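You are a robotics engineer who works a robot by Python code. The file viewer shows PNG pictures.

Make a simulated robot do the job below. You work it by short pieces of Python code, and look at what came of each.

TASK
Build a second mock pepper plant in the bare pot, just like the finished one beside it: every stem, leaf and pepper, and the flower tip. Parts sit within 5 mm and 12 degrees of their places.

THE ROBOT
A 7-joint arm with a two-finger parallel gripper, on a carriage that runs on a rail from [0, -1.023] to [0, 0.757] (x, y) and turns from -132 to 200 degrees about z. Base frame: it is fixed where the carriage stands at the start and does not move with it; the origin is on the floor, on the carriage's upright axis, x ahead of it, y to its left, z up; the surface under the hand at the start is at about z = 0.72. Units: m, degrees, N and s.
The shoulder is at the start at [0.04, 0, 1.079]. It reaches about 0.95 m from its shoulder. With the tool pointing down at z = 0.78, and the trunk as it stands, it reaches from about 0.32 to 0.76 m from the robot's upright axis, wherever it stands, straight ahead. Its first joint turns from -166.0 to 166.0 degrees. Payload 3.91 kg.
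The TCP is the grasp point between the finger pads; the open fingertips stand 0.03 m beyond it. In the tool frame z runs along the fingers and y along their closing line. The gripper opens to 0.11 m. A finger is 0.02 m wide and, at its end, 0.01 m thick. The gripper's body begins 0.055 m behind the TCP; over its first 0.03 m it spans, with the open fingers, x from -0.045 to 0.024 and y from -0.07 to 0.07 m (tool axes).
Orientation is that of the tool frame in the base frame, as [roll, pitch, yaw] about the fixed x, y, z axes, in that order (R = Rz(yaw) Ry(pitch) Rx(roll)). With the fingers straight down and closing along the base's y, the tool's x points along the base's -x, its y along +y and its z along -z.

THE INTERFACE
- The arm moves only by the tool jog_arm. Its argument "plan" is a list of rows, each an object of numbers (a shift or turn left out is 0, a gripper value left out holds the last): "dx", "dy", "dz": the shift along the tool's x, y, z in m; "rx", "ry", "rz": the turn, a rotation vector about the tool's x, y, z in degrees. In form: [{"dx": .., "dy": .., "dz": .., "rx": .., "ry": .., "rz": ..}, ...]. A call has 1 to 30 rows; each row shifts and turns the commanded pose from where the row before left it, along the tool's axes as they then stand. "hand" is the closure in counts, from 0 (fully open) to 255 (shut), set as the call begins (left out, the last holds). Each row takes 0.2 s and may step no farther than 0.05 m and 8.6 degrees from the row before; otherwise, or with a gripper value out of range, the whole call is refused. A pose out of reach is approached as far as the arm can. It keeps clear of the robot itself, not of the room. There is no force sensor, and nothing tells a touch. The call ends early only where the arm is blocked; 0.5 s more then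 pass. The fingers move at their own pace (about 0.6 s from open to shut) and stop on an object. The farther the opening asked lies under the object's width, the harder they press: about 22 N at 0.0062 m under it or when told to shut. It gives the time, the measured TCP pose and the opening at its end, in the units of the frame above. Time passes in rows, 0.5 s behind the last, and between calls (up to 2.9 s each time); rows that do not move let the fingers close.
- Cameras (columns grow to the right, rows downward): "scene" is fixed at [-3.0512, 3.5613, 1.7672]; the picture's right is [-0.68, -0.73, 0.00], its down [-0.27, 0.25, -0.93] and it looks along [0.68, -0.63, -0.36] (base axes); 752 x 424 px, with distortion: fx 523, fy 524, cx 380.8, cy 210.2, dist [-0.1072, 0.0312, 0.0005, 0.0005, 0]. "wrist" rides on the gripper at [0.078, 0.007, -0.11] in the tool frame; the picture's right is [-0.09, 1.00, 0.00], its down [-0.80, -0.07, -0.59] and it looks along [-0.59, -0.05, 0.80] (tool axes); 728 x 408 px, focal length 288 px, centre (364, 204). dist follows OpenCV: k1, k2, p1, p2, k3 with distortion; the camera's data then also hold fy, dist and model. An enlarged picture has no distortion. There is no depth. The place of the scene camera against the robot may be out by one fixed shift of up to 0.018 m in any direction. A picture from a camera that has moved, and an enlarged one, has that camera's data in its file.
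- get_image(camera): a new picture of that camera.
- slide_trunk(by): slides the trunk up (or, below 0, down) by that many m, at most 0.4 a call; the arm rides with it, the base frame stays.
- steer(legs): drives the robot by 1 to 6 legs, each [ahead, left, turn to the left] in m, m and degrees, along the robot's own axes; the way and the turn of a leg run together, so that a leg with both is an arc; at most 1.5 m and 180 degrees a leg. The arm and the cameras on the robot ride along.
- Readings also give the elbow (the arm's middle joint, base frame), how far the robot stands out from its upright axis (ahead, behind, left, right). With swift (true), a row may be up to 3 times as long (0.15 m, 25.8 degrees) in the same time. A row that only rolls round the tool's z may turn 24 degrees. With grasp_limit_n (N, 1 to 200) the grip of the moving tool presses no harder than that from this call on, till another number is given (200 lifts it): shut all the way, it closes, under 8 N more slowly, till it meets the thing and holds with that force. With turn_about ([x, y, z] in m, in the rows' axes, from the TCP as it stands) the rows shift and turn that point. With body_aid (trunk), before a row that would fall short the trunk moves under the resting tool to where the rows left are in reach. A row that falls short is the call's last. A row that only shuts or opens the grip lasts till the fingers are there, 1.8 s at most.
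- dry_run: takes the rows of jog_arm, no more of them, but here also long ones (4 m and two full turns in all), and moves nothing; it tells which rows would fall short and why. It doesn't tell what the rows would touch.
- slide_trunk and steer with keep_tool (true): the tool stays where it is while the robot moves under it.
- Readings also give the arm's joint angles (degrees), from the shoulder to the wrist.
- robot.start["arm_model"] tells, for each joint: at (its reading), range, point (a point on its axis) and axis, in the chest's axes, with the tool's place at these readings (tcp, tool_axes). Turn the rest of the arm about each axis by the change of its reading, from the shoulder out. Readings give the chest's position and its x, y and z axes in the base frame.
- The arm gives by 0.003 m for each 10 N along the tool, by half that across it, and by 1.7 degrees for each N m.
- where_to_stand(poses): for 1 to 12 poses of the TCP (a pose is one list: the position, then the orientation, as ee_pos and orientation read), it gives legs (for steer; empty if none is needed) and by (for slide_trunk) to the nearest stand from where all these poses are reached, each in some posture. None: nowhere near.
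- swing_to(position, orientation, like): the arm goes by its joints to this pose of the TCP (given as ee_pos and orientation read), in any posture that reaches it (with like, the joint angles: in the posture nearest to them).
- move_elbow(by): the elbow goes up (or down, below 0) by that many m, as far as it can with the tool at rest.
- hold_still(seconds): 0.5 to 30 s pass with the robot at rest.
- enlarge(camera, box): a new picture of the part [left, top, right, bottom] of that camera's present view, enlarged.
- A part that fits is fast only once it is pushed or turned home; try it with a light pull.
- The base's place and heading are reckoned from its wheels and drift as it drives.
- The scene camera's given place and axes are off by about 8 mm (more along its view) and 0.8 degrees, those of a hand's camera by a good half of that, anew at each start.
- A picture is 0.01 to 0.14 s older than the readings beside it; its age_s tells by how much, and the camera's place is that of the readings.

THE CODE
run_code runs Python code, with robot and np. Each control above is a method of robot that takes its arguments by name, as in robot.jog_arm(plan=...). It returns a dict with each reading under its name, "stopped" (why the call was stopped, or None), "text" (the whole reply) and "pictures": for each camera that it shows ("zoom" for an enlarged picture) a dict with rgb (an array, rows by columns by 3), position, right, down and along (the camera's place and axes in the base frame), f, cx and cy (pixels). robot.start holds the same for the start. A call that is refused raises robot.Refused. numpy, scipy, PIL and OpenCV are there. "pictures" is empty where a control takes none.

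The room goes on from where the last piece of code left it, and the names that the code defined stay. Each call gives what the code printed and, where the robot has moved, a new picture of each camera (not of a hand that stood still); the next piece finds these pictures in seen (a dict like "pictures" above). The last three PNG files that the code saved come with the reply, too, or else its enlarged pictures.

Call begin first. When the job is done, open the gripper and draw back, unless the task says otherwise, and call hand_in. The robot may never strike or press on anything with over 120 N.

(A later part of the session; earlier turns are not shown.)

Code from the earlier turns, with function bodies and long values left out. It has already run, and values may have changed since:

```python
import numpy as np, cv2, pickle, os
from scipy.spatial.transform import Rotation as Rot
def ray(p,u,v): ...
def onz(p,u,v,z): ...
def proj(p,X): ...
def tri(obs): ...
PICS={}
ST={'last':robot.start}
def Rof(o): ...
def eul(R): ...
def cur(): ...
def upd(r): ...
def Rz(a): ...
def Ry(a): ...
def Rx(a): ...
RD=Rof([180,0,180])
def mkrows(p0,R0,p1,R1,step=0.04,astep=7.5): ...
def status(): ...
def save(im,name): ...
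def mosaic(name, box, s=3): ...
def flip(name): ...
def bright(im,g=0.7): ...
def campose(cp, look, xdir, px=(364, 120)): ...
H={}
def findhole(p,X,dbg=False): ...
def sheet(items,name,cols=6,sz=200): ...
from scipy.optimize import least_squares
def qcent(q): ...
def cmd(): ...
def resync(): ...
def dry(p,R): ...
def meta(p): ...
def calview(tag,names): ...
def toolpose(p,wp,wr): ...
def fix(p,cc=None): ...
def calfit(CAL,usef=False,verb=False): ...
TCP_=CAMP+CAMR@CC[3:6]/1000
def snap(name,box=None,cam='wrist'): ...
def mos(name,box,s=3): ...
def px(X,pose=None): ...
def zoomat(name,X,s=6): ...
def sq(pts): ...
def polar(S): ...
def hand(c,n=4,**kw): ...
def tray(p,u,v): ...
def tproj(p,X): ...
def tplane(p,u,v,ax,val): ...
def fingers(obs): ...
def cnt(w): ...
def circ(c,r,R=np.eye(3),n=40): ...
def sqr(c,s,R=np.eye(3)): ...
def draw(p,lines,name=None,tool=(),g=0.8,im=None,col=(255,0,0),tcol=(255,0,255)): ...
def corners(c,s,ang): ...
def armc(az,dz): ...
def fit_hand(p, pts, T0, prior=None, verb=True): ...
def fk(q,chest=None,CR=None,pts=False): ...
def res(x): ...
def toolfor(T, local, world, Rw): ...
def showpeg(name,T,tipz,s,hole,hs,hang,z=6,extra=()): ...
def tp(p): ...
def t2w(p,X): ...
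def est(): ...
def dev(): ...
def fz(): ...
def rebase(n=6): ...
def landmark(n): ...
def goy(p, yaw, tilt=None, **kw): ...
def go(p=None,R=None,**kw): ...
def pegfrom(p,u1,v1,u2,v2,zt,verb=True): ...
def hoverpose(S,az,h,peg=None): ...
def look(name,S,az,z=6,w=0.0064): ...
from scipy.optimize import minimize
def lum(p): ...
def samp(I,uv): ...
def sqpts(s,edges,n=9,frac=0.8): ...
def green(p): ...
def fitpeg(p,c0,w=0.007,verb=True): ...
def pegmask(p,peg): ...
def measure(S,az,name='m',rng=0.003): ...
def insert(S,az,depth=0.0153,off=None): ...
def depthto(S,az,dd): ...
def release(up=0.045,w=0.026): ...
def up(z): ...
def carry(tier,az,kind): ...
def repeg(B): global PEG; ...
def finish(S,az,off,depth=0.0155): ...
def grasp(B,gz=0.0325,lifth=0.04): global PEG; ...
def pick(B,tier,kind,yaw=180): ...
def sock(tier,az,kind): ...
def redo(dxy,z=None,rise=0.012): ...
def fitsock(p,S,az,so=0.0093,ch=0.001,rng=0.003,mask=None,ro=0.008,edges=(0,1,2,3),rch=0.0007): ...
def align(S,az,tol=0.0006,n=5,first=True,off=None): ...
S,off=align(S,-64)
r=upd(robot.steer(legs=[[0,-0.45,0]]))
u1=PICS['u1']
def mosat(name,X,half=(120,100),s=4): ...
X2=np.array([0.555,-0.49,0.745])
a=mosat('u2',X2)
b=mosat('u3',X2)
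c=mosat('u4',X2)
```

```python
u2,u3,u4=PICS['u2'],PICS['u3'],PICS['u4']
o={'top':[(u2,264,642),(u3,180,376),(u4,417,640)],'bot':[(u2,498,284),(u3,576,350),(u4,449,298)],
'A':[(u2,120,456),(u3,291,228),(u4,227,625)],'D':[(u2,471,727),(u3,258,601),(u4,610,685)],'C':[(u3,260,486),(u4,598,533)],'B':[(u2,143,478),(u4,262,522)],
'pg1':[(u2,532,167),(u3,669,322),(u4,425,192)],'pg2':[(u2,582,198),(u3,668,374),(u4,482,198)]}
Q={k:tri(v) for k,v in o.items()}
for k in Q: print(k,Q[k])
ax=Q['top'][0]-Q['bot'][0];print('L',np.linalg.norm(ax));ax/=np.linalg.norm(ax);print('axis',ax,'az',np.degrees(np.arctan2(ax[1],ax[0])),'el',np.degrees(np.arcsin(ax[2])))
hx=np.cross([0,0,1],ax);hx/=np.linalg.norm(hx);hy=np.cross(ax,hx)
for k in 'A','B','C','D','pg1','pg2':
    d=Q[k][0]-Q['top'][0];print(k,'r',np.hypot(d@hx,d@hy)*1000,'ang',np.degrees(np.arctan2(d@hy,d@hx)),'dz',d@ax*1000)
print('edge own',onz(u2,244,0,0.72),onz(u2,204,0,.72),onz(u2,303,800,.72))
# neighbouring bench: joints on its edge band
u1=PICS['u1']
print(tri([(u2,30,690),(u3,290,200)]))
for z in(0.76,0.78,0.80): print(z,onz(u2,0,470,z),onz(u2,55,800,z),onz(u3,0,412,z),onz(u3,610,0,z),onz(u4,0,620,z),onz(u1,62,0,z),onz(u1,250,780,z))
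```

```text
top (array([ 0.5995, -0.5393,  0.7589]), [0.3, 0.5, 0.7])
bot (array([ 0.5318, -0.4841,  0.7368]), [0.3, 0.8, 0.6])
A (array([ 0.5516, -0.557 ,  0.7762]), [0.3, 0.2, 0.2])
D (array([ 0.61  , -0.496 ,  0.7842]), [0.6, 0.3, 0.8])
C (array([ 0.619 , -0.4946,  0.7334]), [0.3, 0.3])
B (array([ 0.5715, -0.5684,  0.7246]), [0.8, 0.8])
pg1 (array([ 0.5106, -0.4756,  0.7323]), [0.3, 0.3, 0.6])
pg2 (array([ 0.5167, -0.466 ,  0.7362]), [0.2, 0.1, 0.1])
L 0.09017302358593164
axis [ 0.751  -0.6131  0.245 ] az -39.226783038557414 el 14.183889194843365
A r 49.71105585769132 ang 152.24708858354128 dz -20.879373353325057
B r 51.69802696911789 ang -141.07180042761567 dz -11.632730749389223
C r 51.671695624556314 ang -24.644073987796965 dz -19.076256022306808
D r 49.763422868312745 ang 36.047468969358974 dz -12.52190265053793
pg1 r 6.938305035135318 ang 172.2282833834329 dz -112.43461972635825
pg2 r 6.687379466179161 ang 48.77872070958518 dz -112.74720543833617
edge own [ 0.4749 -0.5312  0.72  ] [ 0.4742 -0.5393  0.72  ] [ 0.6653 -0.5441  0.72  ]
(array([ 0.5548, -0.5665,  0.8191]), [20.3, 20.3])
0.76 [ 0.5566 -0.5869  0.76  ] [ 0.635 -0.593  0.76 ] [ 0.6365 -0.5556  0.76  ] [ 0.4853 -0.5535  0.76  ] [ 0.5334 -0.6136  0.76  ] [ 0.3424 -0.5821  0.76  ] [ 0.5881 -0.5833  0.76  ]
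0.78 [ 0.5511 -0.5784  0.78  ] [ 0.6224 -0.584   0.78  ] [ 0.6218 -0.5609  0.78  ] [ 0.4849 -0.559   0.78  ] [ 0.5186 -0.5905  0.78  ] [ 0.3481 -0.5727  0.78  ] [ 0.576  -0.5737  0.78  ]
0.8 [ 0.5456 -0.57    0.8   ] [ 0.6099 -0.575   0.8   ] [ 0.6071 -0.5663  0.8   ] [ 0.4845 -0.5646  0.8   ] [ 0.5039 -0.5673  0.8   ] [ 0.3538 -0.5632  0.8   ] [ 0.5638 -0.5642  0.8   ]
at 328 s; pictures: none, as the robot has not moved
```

```python
STEM={1:dict(r=.012,L=.12,pw=.014,arms=[(0,'L'),(180,'L'),(90,'P'),(270,'P')]),
2:dict(r=.011,L=.09,pw=.012,arms=[(110,'L'),(290,'L'),(48,'P'),(228,'P')]),
3:dict(r=.010,L=.09,pw=.010,arms=[(25,'L'),(205,'L'),(155,'P'),(335,'P')]),
4:dict(r=.009,L=.09,pw=.008,arms=[(115,'L'),(295,'L'),(250,'P')])}
PL=0.0235
def stemlines(n,T):
    t,R=T;m=STEM[n];Ls=[circ([0,0,0],m['r']),circ([0,0,-m['L']],m['r']),sqr([0,0,-m['L']-PL],m['pw']),sqr([0,0,-m['L']],m['pw']),np.array([[0,0,0],[0,0,-m['L']-PL]])]
    for az,k in m['arms']:
        c=armc(az,-0.012 if k=='L' else -0.0205);Ls+=[circ(c,0.008),circ(c-[0,0,0.018],0.008)]
    return [t+L@R.T for L in Ls]
def fitstem(n,obs,T,verb=True):
    # obs: (picture,u,v,local point); pose in world
    def Tx(x): return T[0]+x[:3]/1000,Rot.from_rotvec(x[3:],degrees=True).as_matrix()@T[1]
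    def res(x):
        t,R=Tx(x);return np.concatenate([proj(p,t+R@np.array(X))-[u,v] for p,u,v,X in obs])
    s=least_squares(res,np.zeros(6),loss='soft_l1',f_scale=3)
    if verb: print(s.x.round(2),s.fun.round(0))
    return Tx(s.x)
R2=np.stack([hx,hy,ax],1)@Rz(37.5-110)
loc={'top':[0,0,0],'bot':[0,0,-.09],'D':armc(110,-.012),'B':armc(290,-.012),'C':armc(48,-.0205),'A':armc(228,-.0205)}
T2=fitstem(2,[(p,u,v,loc[k]) for k in loc for p,u,v in o[k]],(Q['top'][0],R2))
save(np.hstack([draw(p,stemlines(2,T2))[100:780,50:750] for p in(u2,u3)]),'a')
ax=T2[1][:,2];G=T2[0]-0.080*ax;yaw=np.degrees(np.arctan2(ax[1],ax[0]));print(T2[0],ax,G,yaw)
hand(cnt(0.034),1)
go(G+[0,0,0.10],Rz(yaw)@RD);ST['yaw']=yaw
go(G+[0,0,0.065],step=0.015,post=2)
b=mosat('b',G,(120,90),4);draw(b,stemlines(2,T2),'b')
```

```text
[ 0.05  0.31  0.27 -1.36  0.58 -0.49] [ 3.  1. -1.  4. -1. -1.  2.  0. -3.  4. -0. -2.  3.  6. -1.  4. -1.  0.  2.  2. -3.  6.  4. -5. -7. -5. -1. -1. -0. -6. -3. -3.]
[ 0.5996 -0.539   0.7592] [ 0.7483 -0.6136  0.252 ] [ 0.5397 -0.4899  0.739 ] -39.35009607393105
go err mm [ 0.2 -1.7 -2.1] deg 0.27 w 0.0339 q [15.2, 48.7, -14.2, 95.3, 17.3, 38.3, 0.9]
go err mm [-0.7 -0.9 -1.4] deg 0.18 w 0.0339 q [16.1, 52.4, -13.0, 94.7, 18.0, 35.0, 0.2]
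at 331 s; pictures: scene, wrist, a.png, b.png
```

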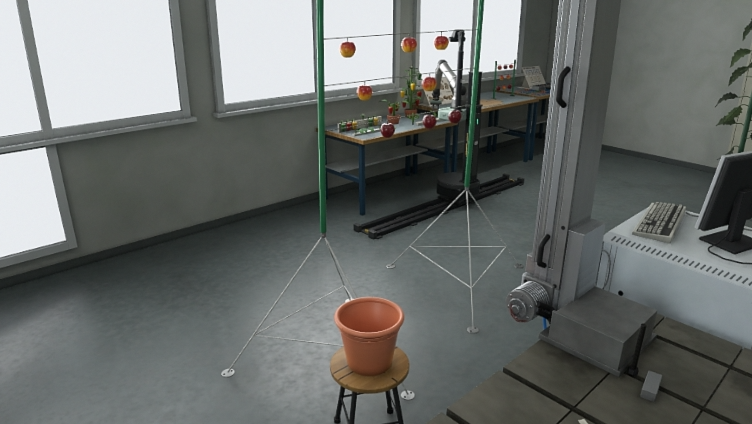

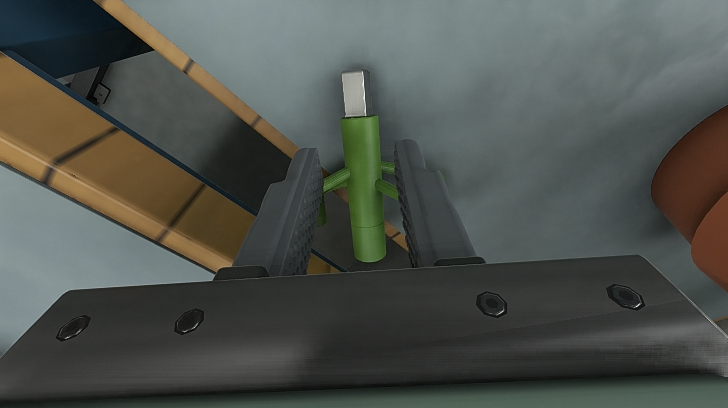

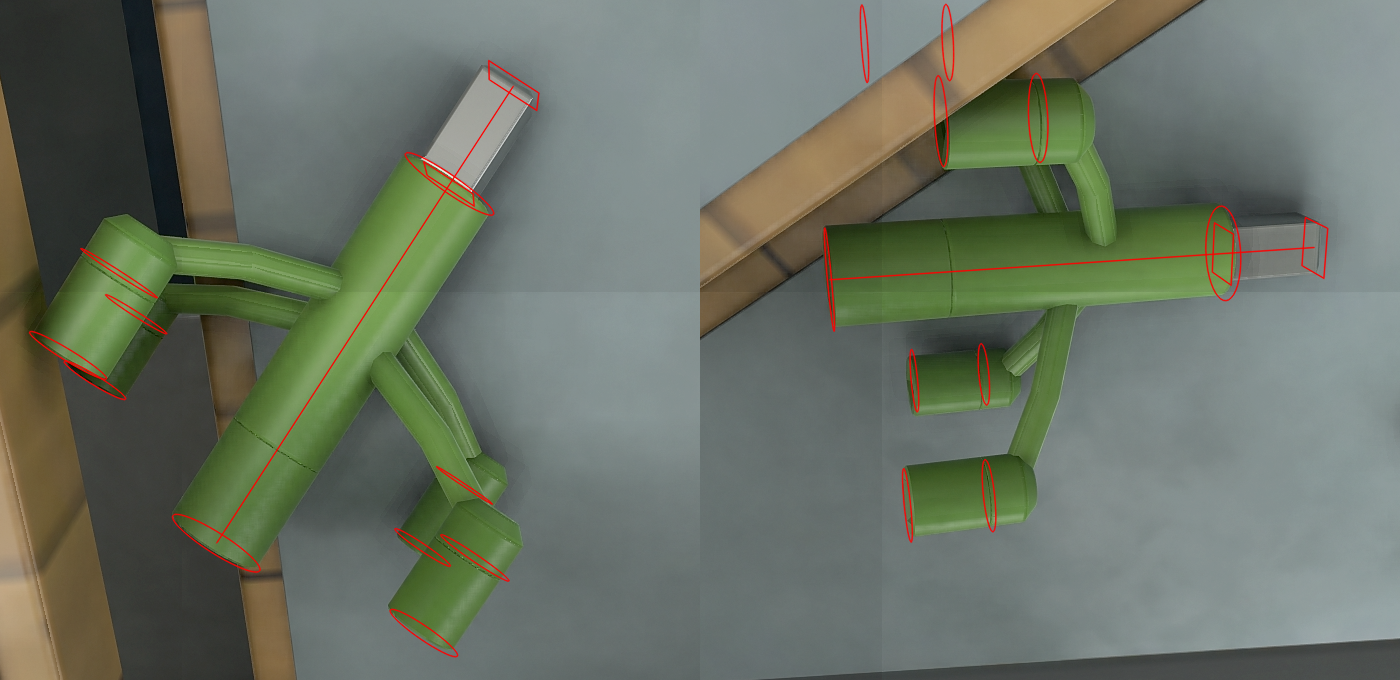

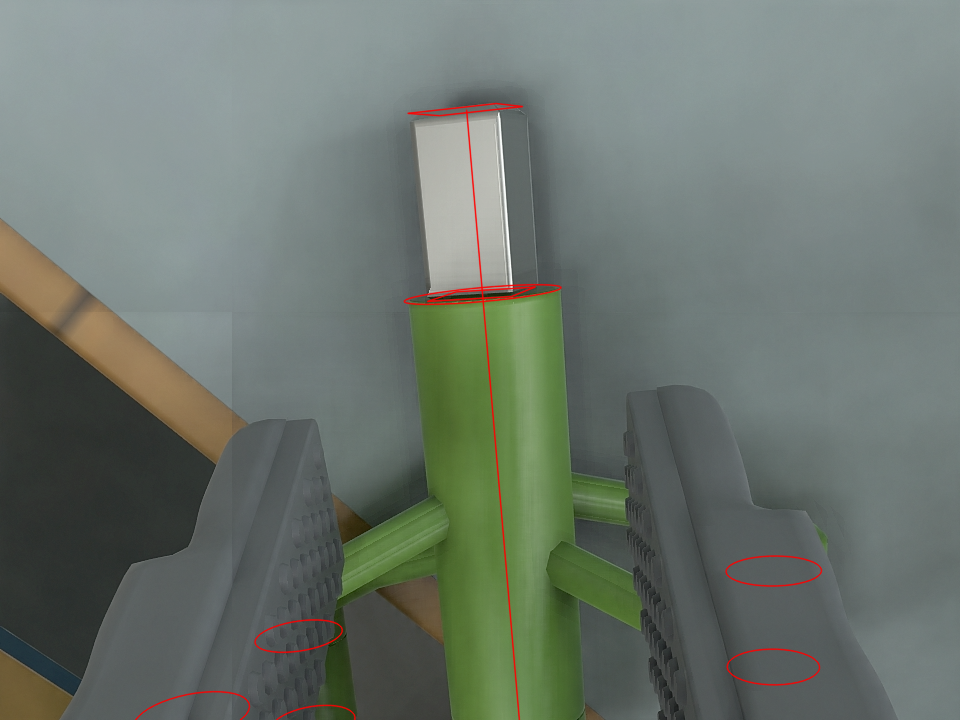

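```python
t_,R_=tp(b);print(R_.T@(G-t_)*1000,dev(),(t_-cmd()[0])*1000)
ST['cmd']=(cmd()[0]+[0,-0.0008,-0.0011],cmd()[1])
go(G+[0,0,0.040],step=0.01,quiet=True);print(dev())
go(G+[0,0,0.023],step=0.005,post=2);print(dev())
pre=snap('pre');t_,R_=tp(pre);print(R_.T@(G-t_)*1000)
print(hand(cnt(0.026),3),hand(255,5));print(dev())
post=snap('post');save(np.vstack([draw(pre,stemlines(2,T2)),draw(post,stemlines(2,T2))]),'a')
t_,R_=tp(post);INH=(R_.T@(T2[0]-t_),R_.T@T2[1])
```

```text
[-0.434   0.9273 64.1291] [-0.7 -0.8 -0.4] [-0.8717 -0.3864 -0.8698]
[-0.8  0.2  1.7]
go err mm [-0.5  0.9 -0.6] deg 0.18 w 0.0339 q [16.9, 57.1, -11.7, 93.2, 18.8, 31.6, -0.2]
[-0.3  0.6  0.7]
[-0.7323 -0.1059 22.7639]
0.0261 0.0202
[-0.2  1.1  0.6]
at 336 s; pictures: scene, wrist, a.png
```

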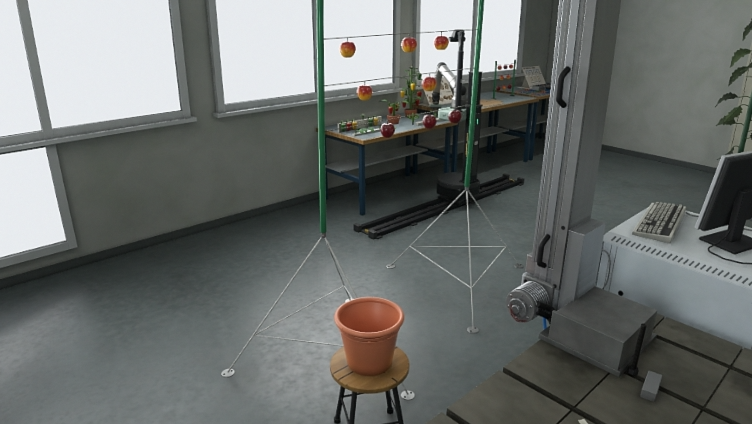

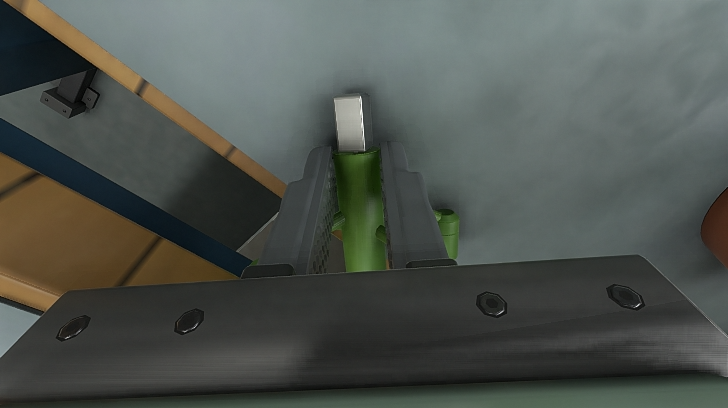

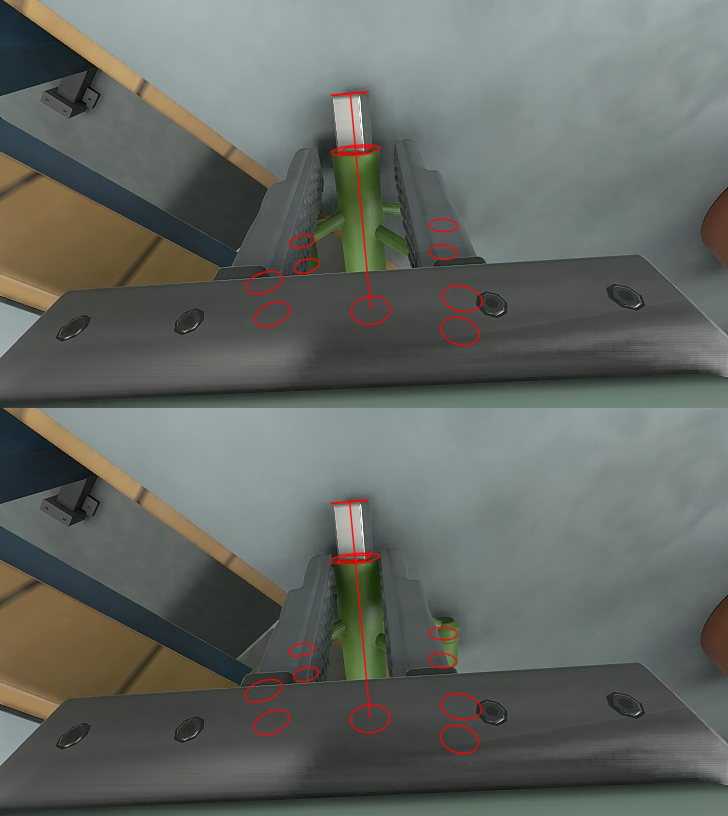

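```python
def ony(p,u,v,y):
    o,d=ray(p,u,v);return o+d*(y-o[1])/d[1]
u1=PICS['u1']
for y in(-0.562,-0.566,-0.570):
    print(y,ony(u1,141,57,y),ony(u1,260,585,y),ony(u2,16,0,y),ony(u2,176,800,y),ony(post,0,152,y),ony(post,240,275,y))
L=stemlines(2,T2)
for i in range(5,13,2): X=np.vstack([L[i],L[i+1]]);print(X.min(0),X.max(0))
```

```text
-0.562 [ 0.3584 -0.562   0.7653] [ 0.5108 -0.562   0.7636] [ 0.4753 -0.562   0.767 ] [ 0.6307 -0.562   0.7702] [ 0.4389 -0.562   0.763 ] [ 0.5317 -0.562   0.7614]
-0.566 [ 0.3561 -0.566   0.7556] [ 0.514  -0.566   0.7537] [ 0.4742 -0.566   0.7546] [ 0.6385 -0.566   0.7579] [ 0.4371 -0.566   0.7599] [ 0.533  -0.566   0.7583]
-0.57 [ 0.3539 -0.57    0.7458] [ 0.5173 -0.57    0.7439] [ 0.473  -0.57    0.7422] [ 0.6463 -0.57    0.7457] [ 0.4352 -0.57    0.7569] [ 0.5343 -0.57    0.7552]
[ 0.5917 -0.502   0.7724] [ 0.6158 -0.4784  0.7924]
[ 0.5519 -0.5739  0.7154] [ 0.576  -0.5503  0.7354]
[ 0.5983 -0.5015  0.7206] [ 0.6223 -0.4778  0.7406]
[ 0.5327 -0.564   0.7629] [ 0.5568 -0.5404  0.7829]
at 336 s; pictures: none, as the robot has not moved
```

```python
for u,v,z in((627,449,.728),(686,471,.765),(728,545,.729),(856,581,.728),(915,255,.725)): print(onz(u1,u,v,z))
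p=cmd()[0]
go(p+[0,0.003,0.010],step=0.004,quiet=True);print(dev())
go(p+[0.004,0.021,0.013],step=0.006,quiet=True);print(dev())
go(p+[0.004,0.022,0.035],step=0.008,quiet=True);print(dev())
go(p+[0.0,0.022,0.10],step=0.015,post=1);
a=snap('x');save(draw(a,[],tool=stemlines(2,INH)),'a')
```

```text
[ 0.4819 -0.4349  0.728 ]
[ 0.483  -0.4188  0.765 ]
[ 0.5201 -0.3997  0.729 ]
[ 0.5383 -0.352   0.728 ]
[ 0.4261 -0.337   0.725 ]
[-0.5  0.9  0. ]
[0.6 0.9 1. ]
[-0.4  0.8 -0.2]
go err mm [-0.3  0.3  0.5] deg 0.18 w 0.0202 q [12.5, 44.9, -14.7, 97.8, 16.4, 39.5, 3.4]
at 341 s; pictures: scene, wrist, a.png
```

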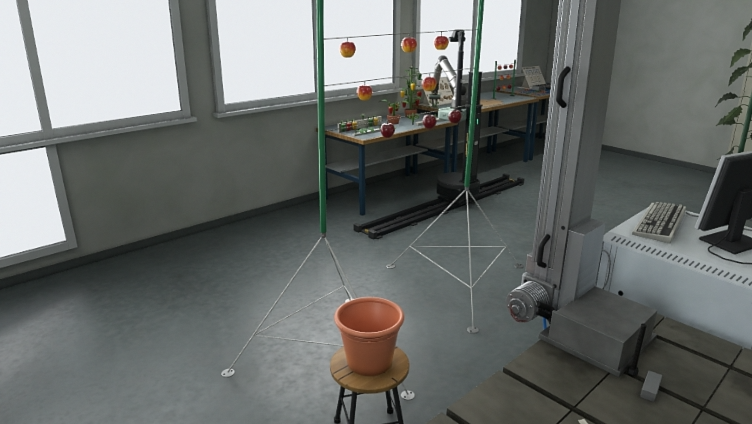

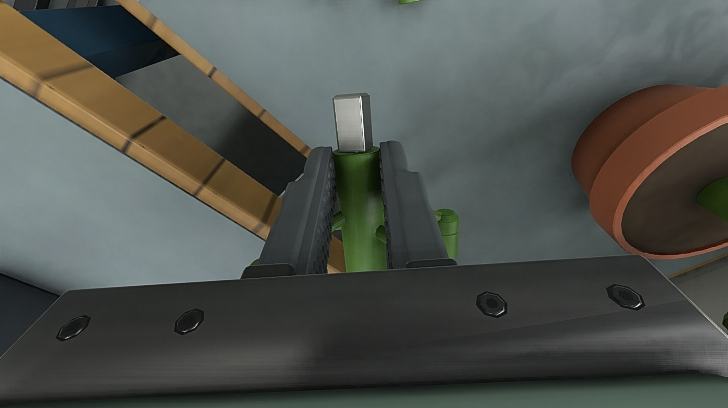

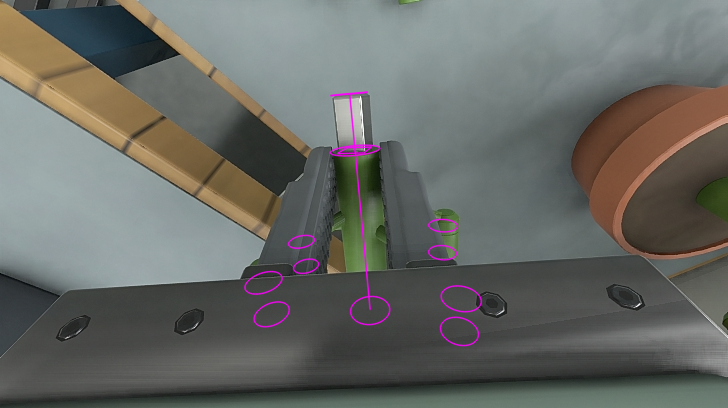

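```python
from scipy.spatial import ConvexHull
def stempts(n):
    m=STEM[n];P_=[circ([0,0,0],m['r']),circ([0,0,-m['L']],m['r']),sqr([0,0,-m['L']-PL+0.0007],m['pw'])]
    for az,k in m['arms']:
        c=armc(az,-0.012 if k=='L' else -0.0205);P_+=[circ(c,0.008),circ(c-[0,0,0.025],0.008)]
    return np.vstack(P_)
def restdown(n,d0):
    Pn=stempts(n);com=np.array([0,0,-0.052])
    def h(x):
        d=Rot.from_rotvec(np.r_[x]).apply(d0);return ((Pn-com)@d).max()
    s=minimize(h,np.zeros(3),method='Nelder-Mead',options=dict(initial_simplex=np.vstack([np.zeros(3),np.eye(3)*0.03]),xatol=1e-5,fatol=1e-8))
    return Rot.from_rotvec(s.x).apply(d0)
d0=T2[1].T@[0,0,-1];d1=restdown(2,d0);print(d0,d1,np.degrees(np.arccos(d0@d1)))
def laypose(n,d,az,pt,local):
    Rw=Rot.align_vectors([[0,0,-1],[np.cos(np.radians(az)),np.sin(np.radians(az)),0]],[d,[0,0,1]],weights=[np.inf,1])[0].as_matrix()
    t=np.r_[pt,0]-Rw@np.array(local);t[2]=0.72-(stempts(n)@Rw.T)[:,2].min();return t,Rw
TL=laypose(2,d1,-140,[0.515,-0.185],[0,0,-0.08]);print(TL[0],TL[1][:,2])
pL,RL=toolfor(INH,[0,0,0],TL[0],TL[1]);print(pL,eul(RL),'tip z',[(pL+RL@[x,y,0.03])[2].round(4) for x in(-.01,.01) for y in(-.025,.025)])
def drypath(poses):
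    p0,R0=cmd();rows=[]
    for p,R in poses:
        rows+=mkrows(p0,R0,np.array(p,float),R,0.15,25);p0,R0=np.array(p,float),R
    print(len(rows));return robot.dry_run(plan=rows)['text']
Gt=TL[0]-0.014*TL[1][:,2];Rp=Rz(-140)@Ry(52)@RD;pp=Gt-Rp@[0,0,0.016]
print(drypath([([0.46,-0.40,0.88],Rz(-60)@RD),([0.47,-0.22,0.88],RL),(pL,RL),(pL+[0,0,0.1],RL),(pp-Rp@[0,0,0.06],Rp),(pp,Rp),(pp+[0,0,0.12],Rp),([0.44,-0.22,1.05],Rz(-140)@Ry(-20)@RD),([0.45,-0.15,1.1],Rz(8)@Ry(-20)@RD),([0.6,0.03,1.02],Rz(8)@Ry(-20)@RD)]))
```

```text
[ 0.9301 -0.2674 -0.252 ] [ 0.9133 -0.2126 -0.3474] 6.379042409238101
[ 0.4575 -0.2332  0.7659] [-0.7183 -0.6027  0.3474]
[ 0.5183 -0.1842  0.7606] [-177.1935    5.7735   39.5331] tip z [np.float64(0.7331), np.float64(0.7306), np.float64(0.731), np.float64(0.7286)]
23
every row is in reach
at 341 s; pictures: scene, wrist
```

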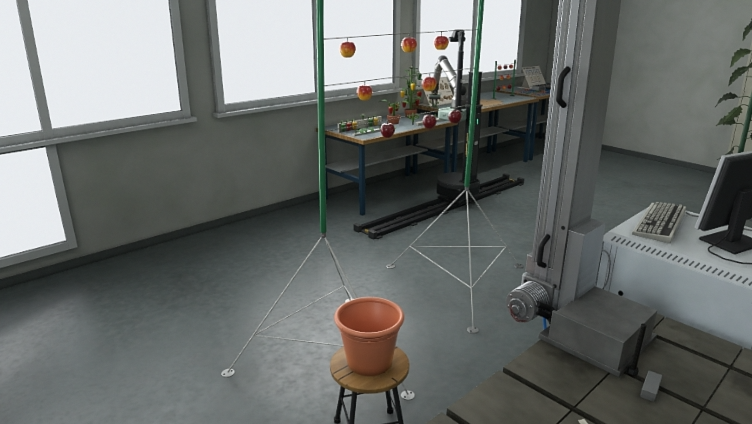

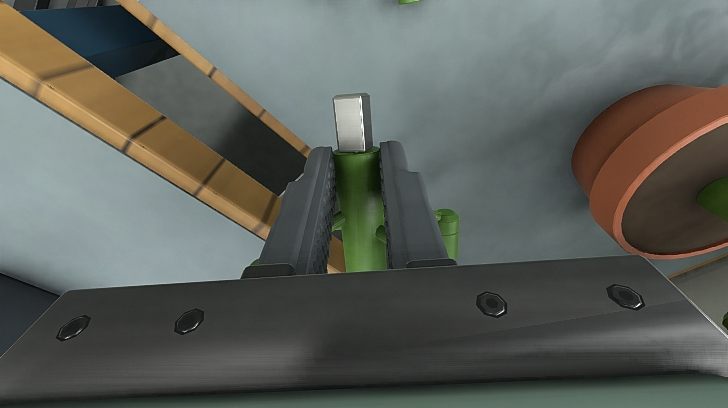

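```python
go([0.44,-0.42,0.88],Rz(-60)@RD,quiet=True)
go([0.45,-0.22,0.88],RL,quiet=True)
go(pL+[0,0,0.07],RL,quiet=True)
go(pL+[0,0,0.012],step=0.012,quiet=True);print(dev())
for h in (0.004,0.001,-0.0005):
    go(pL+[0,0,h],step=0.004,quiet=True,post=1);print(h,dev())
a=snap('x');im1=draw(a,[],tool=stemlines(2,INH))
print(hand(cnt(0.034),5))
b=snap('x');save(np.vstack([im1,draw(b,stemlines(2,TL))]),'a')
go(pL+[0,0,0.07],step=0.012,quiet=True);hand(0,1)
go(pL+[-0.03,-0.03,0.12],Rz(-140)@Ry(15)@RD,post=2)
XC=TL[0]-0.05*TL[1][:,2]
v1=mosat('v1',XC);draw(v1,stemlines(2,TL),'b')
```

```text
[-1.  -0.2  0.8]
0.004 [-0.3  0.5  0. ]
0.001 [-0.4  0.3  2.7]
go err mm [-0.6  1.5  2.6] deg 0.33 w 0.0202 q [-33.7, 58.9, -33.0, 103.3, 47.3, 40.0, 112.6]
-0.0005 [-0.6  1.4  3.8]
0.0341
go err mm [0.7 1.5 0.8] deg 0.27 w 0.1103 q [-23.5, 32.9, -26.6, 125.0, 63.5, 26.2, 83.9]
at 354 s; pictures: scene, wrist, a.png, b.png
```

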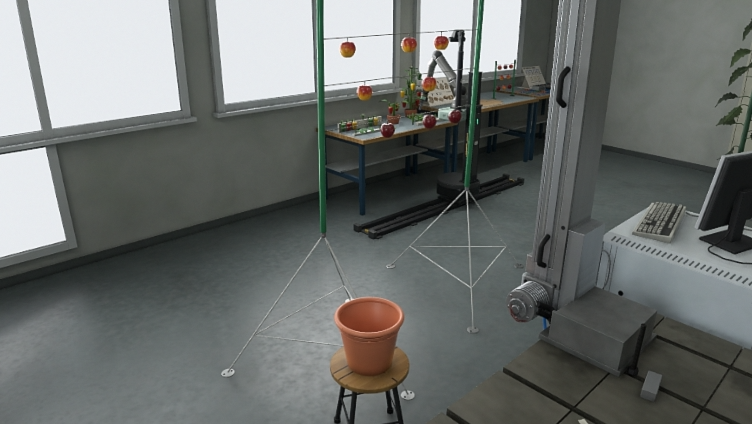

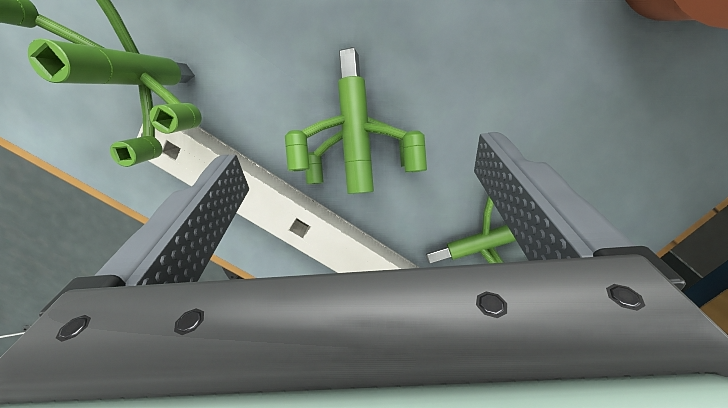

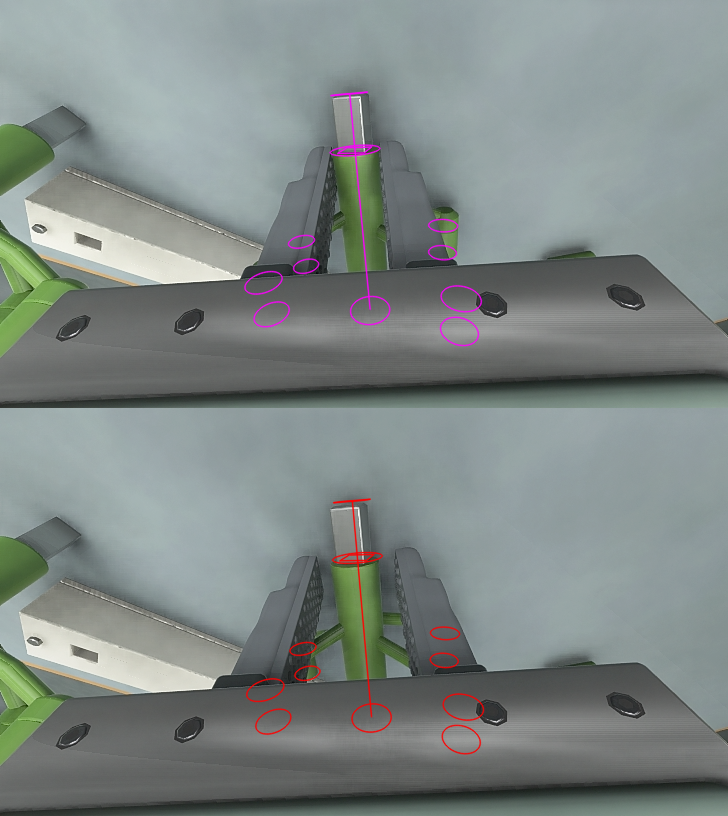

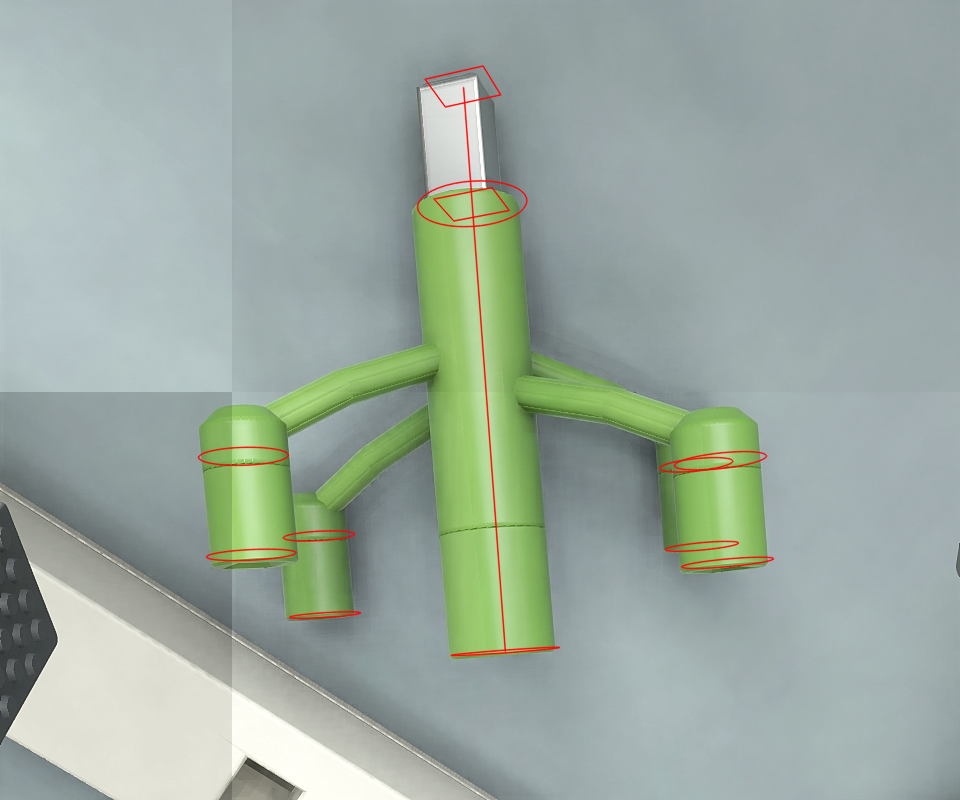

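```python
Rp=Rz(-140)@Ry(50)@RD;pp=Gt-Rp@[0,0,0.016]
hand(cnt(0.05),1)
print(drypath([(pp-Rp@[0,0,0.06]+[0,0,0.03],Rp),(pp-Rp@[0,0,0.05],Rp),(pp,Rp)]))
go(pp-Rp@[0,0,0.06]+[0,0,0.03],Rp)
go(pp-Rp@[0,0,0.045],Rp,step=0.015,post=2)
v2=mos('v2',[240,0,480,200],4);draw(v2,stemlines(2,TL),'b');status();print(ST['last']['elbow'])
```

```text
4
every row is in reach
go err mm [-0.5 -0.2 -0.1] deg 0.38 w 0.0501 q [6.6, 44.0, -16.1, 143.4, 120.8, 62.5, 0.4]
go err mm [0.2 0.3 0.1] deg 0.38 w 0.0501 q [6.2, 51.4, -13.9, 139.8, 125.4, 64.5, -2.7]
t 357.3 pos [0.432, -0.2545, 0.8004] ori [179.9, -49.7, 40.3] w 0.0501 q [6.2, 51.4, -13.9, 139.8, 125.4, 64.5, -2.7] base [0.0006, -0.2545, 0.1] stopped None
[0.3587, -0.2959, 1.2875]
at 357 s; pictures: scene, wrist, b.png
```

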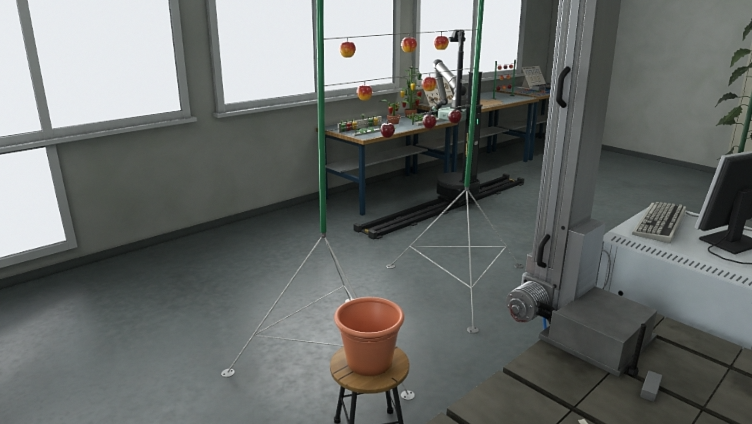

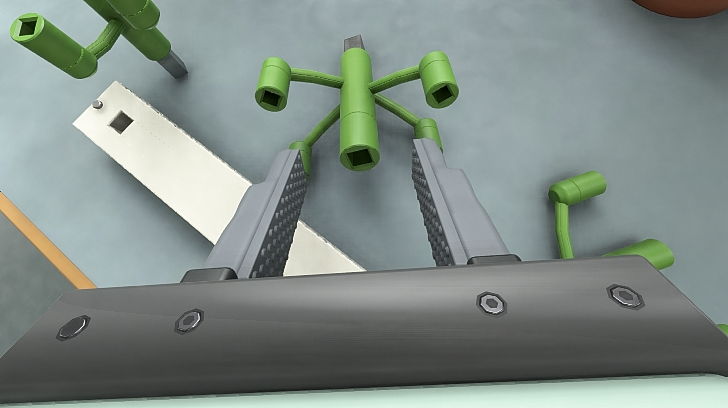

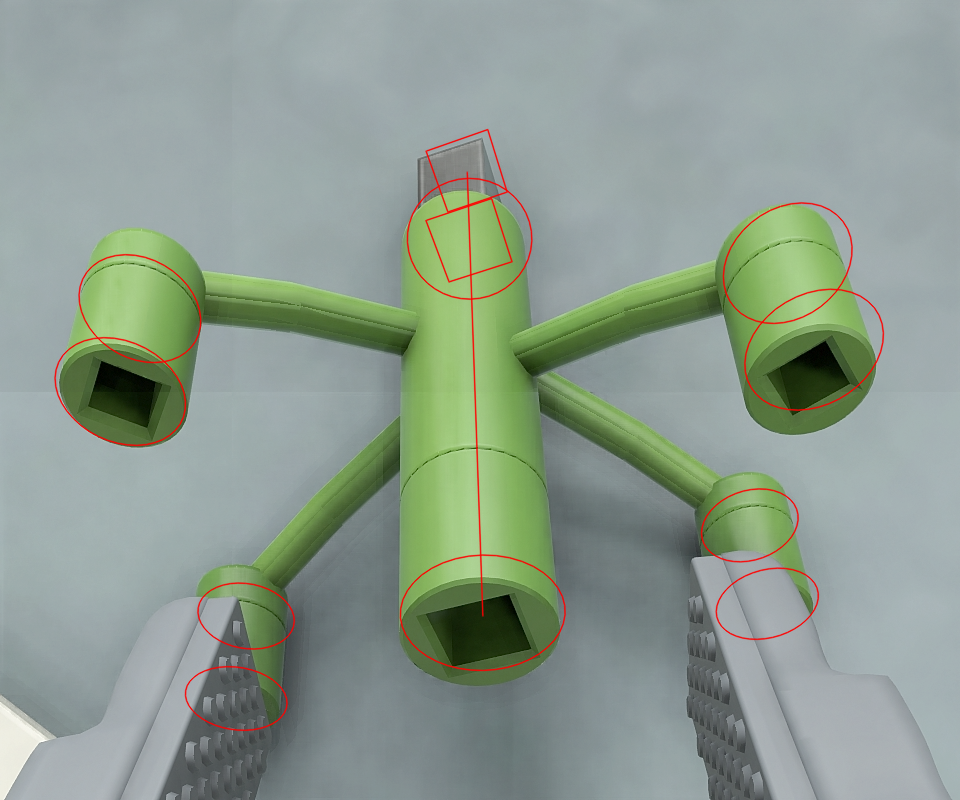

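```python
def silfit(n,pics,T,inhand=False,prior=(3,3,3,3,3,3),verb=True,masks=None,dyaw=0):
    # refine a stem pose on the green silhouettes (edge search along normals)
    m=STEM[n];cyl=[(np.zeros(3),m['r'],m['L'])]+[(armc(az,-0.012 if k=='L' else -0.0205),0.008,0.023) for az,k in m['arms']]
    Gs=[green(p) for p in pics];pj=tproj if inhand else proj
    x=np.zeros(6);prior=np.array(prior,float)
    def Tx(x):
        c=T[0]+T[1]@[0,0,-0.03];dR=Rot.from_rotvec(x[3:],degrees=True).as_matrix()
        return c+x[:3]/1000+dR@(T[0]-c),dR@T[1]
    for it,rg in enumerate((22,14,8,5)):
        t,R=Tx(x);M=[]
        for ip,(p,Gr) in enumerate(zip(pics,Gs)):
            cam=R.T@((TCP_ if inhand else p['position'])-t)
            for c,r,L in cyl:
                v=cam-c;a0=np.arctan2(v[1],v[0]);da=np.arccos(min(0.999,r/np.hypot(v[0],v[1])))
                pts=[]
                for s in(-1,1):
                    nn=np.array([np.cos(a0+s*da),np.sin(a0+s*da),0])
                    for z in np.arange(0.002,L-0.001,0.002): pts.append((c+nn*r-[0,0,z],nn))
                for zc,sg in((0,1),(-L,-1)):
                    if zc<0 and r<0.0085: continue
                    far=(cam[2]-c[2]-zc)*sg>0
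                    for an in np.linspace(-1,1,13)*(np.pi-da if far else da)*0.85:
                        aa=a0+an+(np.pi if far else 0);nn=np.array([np.cos(aa),np.sin(aa),0])
                        pts.append((c+nn*r+[0,0,zc-sg*0.0004],('cap',np.array([-nn[1],nn[0],0]),c+[0,0,-L/2])))
                for X,nn in pts:
                    u=pj(p,t+R@X)
                    if isinstance(nn,tuple):
                        tg=pj(p,t+R@(X+nn[1]*1e-4))-u;nv=np.array([-tg[1],tg[0]]);nv/=np.linalg.norm(nv)
                        if nv@(u-pj(p,t+R@nn[2]))<0: nv=-nv
                    else:
                        tg=pj(p,t+R@(X+[0,0,1e-4]))-u;nv=np.array([-tg[1],tg[0]]);nv/=np.linalg.norm(nv)
                        if nv@(pj(p,t+R@(X+nn*1e-4))-u)<0: nv=-nv
                    Hh,Ww=Gr.shape
                    if not(10<u[0]<Ww-10 and 10<u[1]<Hh-10): continue
                    ss=np.arange(-rg-3,rg+3.1,0.5);g=samp(Gr,u+ss[:,None]*nv)
                    gi,go_=g[:-12],g[12:];k=np.argmax(gi-go_)
                    if gi[k]-go_[k]<0.25 or go_[k]>0.22 or k in(0,len(gi)-1): continue
                    seg=g[k:k+13];mid=(seg[0]+seg[-1])/2;j=np.argmax(seg<mid)
                    sh=ss[k+j-1]+0.5*(seg[j-1]-mid)/(seg[j-1]-seg[j]+1e-9)
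                    M.append((ip,X,u+sh*nv,nv))
        def res(x):
            t,R=Tx(x);out=[]
            for ip,p in enumerate(pics):
                mm=[q for q in M if q[0]==ip]
                if mm: out.append(((pj(p,t+np.array([q[1] for q in mm])@R.T)-np.array([q[2] for q in mm]))*np.array([q[3] for q in mm])).sum(1))
            return np.r_[np.concatenate(out),x/prior*3]
        s=least_squares(res,x,loss='cauchy',f_scale=rg/3);x=s.x
    if verb: print('silfit',x.round(2),'n',len(M),'med',np.median(s.fun[:-6]).round(2),'mad',np.median(np.abs(s.fun[:-6])).round(2))
    return Tx(x)
STEM[2]['r']=0.0107
STEM[2]['arms']=[(110,'L'),(290,'L'),(50,'P'),(230,'P')]
loc={'top':[0,0,0],'bot':[0,0,-.09],'D':armc(110,-.012),'B':armc(290,-.012),'C':armc(50,-.0205),'A':armc(230,-.0205)}
print([ (k,proj(v2,TL[0]+TL[1]@np.array(X)).round()) for k,X in loc.items()])
T2b=fitstem(2,[(v2,479,631,loc['top']),(v2,124,394,loc['A']),(v2,812,378,loc['D']),(v1,503,653,loc['top']),(v1,467,212,loc['bot']),(v1,254,563,loc['A']),(v1,724,567,loc['D']),(v1,320,618,loc['B'])],TL)
```

```text
[('top', array([483., 616.])), ('bot', array([470., 241.])), ('D', array([813., 353.])), ('B', array([237., 700.])), ('C', array([773., 598.])), ('A', array([119., 405.]))]
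[-1.15 -0.21 -1.42  1.81  1.61 -0.59] [ 1. -3. -4. 12.  2.  1.  0.  1.  1. -1. -3. -3.  4. -1. -2.  1.]
at 357 s; pictures: none, as the robot has not moved
```

```python
obs1=[(p,u,v,k) for k in loc for p,u,v in o[k]]
obs2=[(v2,479,631,'top'),(v2,124,394,'A'),(v2,812,378,'D'),(v1,503,653,'top'),(v1,467,212,'bot'),(v1,254,563,'A'),(v1,724,567,'D'),(v1,320,618,'B')]
def mk(T,x): return T[0]+x[:3]/1000,Rot.from_rotvec(x[3:6],degrees=True).as_matrix()@T[1]
def res(x):
    lc={'top':np.zeros(3),'bot':np.array([0,0,-.09]),'D':armc(110,x[15]/1000),'B':armc(110+180+x[12],x[15]/1000),'C':armc(x[13],x[16]/1000),'A':armc(x[14],x[16]/1000)}
    out=[]
    for ob,Tq in((obs1,mk(T2,x[:6])),(obs2,mk(T2b,x[6:12]))):
        out+=[proj(p,Tq[0]+Tq[1]@lc[k])-[u,v] for p,u,v,k in ob]
    return np.concatenate(out)
s=least_squares(res,np.r_[np.zeros(13),50,230,-12,-20.5]);print(s.x.round(1),s.fun.round(0))
```

```text
[ -0.2  -0.3  -0.4   0.   -0.2  -0.2  -0.3  -0.1  -0.3  -0.1  -0.8   0.3   0.6  50.7 225.8 -12.3 -20.1] [ 1. -1. -1.  1. -3. -2.  1.  0. -4.  2. -1. -3.  2.  3.  0.  2. -3. -2.  4.  0. -3.  2.  3.  1. -3.  0. -0.  2.  0. -1. -2.  1.  0. -0. -0. -0. -2.
  0. -0.  2. -0. -1.  2. -0.  1. -0.  1. -0.]
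at 357 s; pictures: none, as the robot has not moved
```

```python
STEM[2]['arms']=[(110,'L'),(290,'L'),(50,'P'),(225,'P')]
T2b=mk(T2b,s.x[6:12])
T2c=silfit(2,[v1,v2],T2b)
im=np.hstack([draw(v1,stemlines(2,T2c))[:, 150:850],draw(v2,stemlines(2,T2c))[:,30:930]]);save(im,'a')
ax=T2c[1][:,2];yaw=np.degrees(np.arctan2(ax[1],ax[0]));print(T2c[0],ax,yaw)
Gt=T2c[0]-0.015*ax;Rp=Rz(yaw)@Ry(50)@RD;pp=Gt-Rp@[0,0,0.015]
hand(cnt(0.034),3)
go(pp-Rp@[0,0,0.03],Rp,step=0.01,post=1);p=snap('x');t_,R_=tp(p);print(R_.T@(Gt-t_)*1000)
```

```text
silfit [-0.33 -0.15 -0.33  0.05 -0.95  0.27] n 365 med 0.27 mad 0.87
[ 0.4556 -0.2338  0.7636] [-0.7192 -0.6132  0.3267] -139.54905998606372
go err mm [-2.1  1.3 -0.6] deg 0.27 w 0.0342 q [5.5, 53.8, -12.6, 138.1, 127.5, 64.9, -3.3]
[ 0.2073  1.969  45.0032]
at 359 s; pictures: scene, wrist, a.png
```

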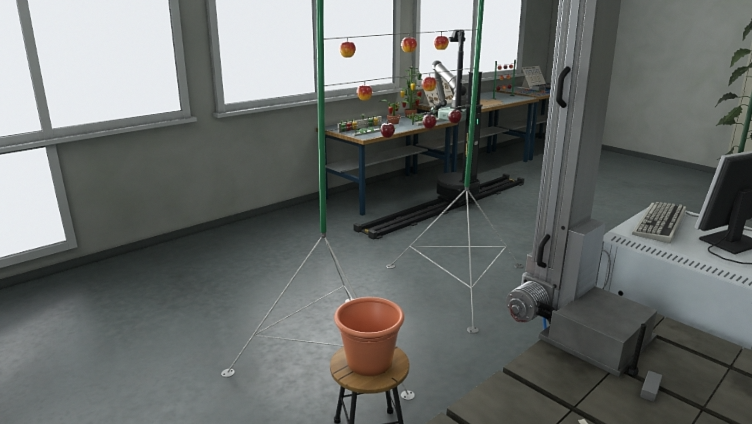

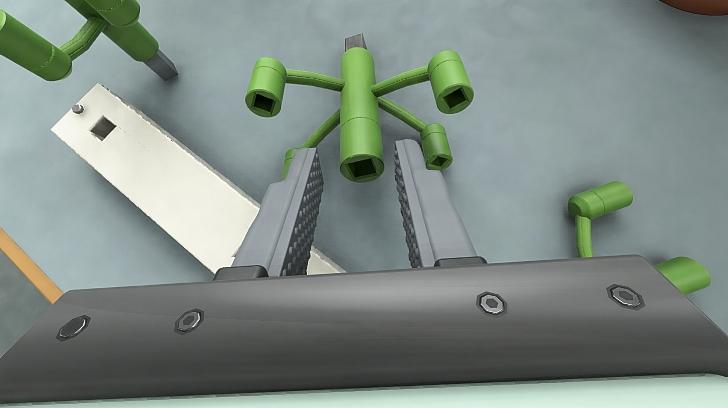

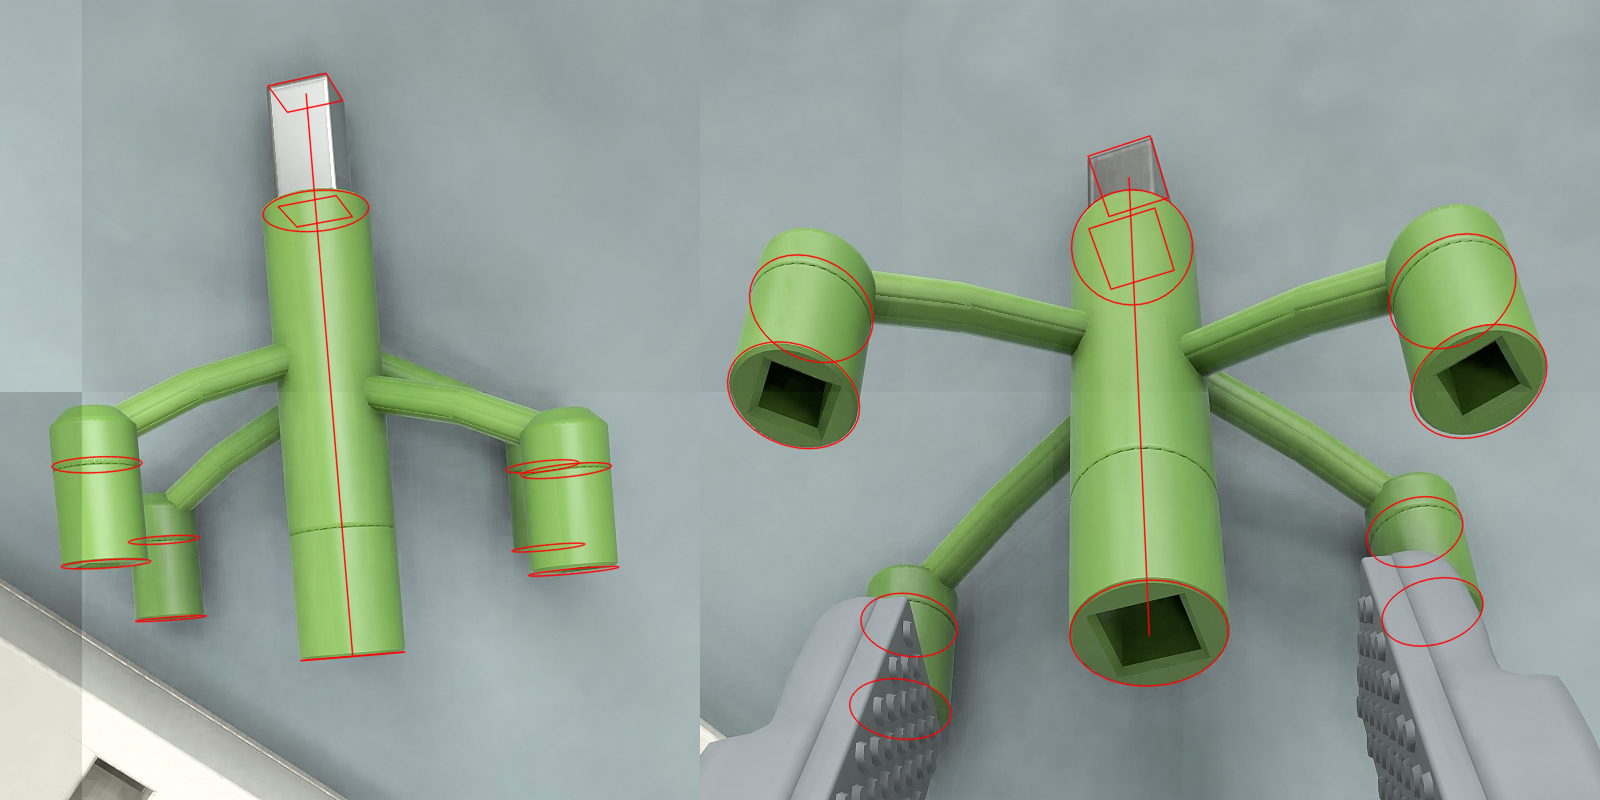

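```python
go(pp+Rp@[0,0.001,0],Rp,step=0.008,post=2);p=snap('x');t_,R_=tp(p);print(R_.T@(Gt-t_)*1000)
print(hand(cnt(0.026),3),hand(255,5));print(dev())
post=snap('post');t_,R_=tp(post);INH=(R_.T@(T2c[0]-t_),R_.T@T2c[1])
go(cmd()[0]+[0,0,0.02],step=0.006,quiet=True);go(cmd()[0]+[0,0,0.08],step=0.02,post=1)
lift=mos('lift',[210,0,510,250],4)
INH2=silfit(2,[lift],INH,inhand=True)
save(draw(lift,[],tool=stemlines(2,INH2)),'a');print(INH2[0],INH2[1][:,2])
```

```text
go err mm [-1.7  0.2 -1. ] deg 0.21 w 0.0342 q [4.0, 56.8, -10.6, 134.5, 130.8, 63.8, -3.0]
[ 0.9299  0.3509 15.1015]
0.0261 0.0208
[-1.1  0.4  0.1]
go err mm [-0.3  0.4  0.2] deg 0.33 w 0.0208 q [3.6, 38.0, -12.3, 140.9, 121.8, 55.2, 7.2]
silfit [ 0.45 -0.63 -0.11 -0.36  0.09 -0.33] n 181 med 0.13 mad 0.87
[-0.0042 -0.0004  0.0009] [-0.357  -0.0094 -0.934 ]
at 365 s; pictures: scene, wrist, a.png
```

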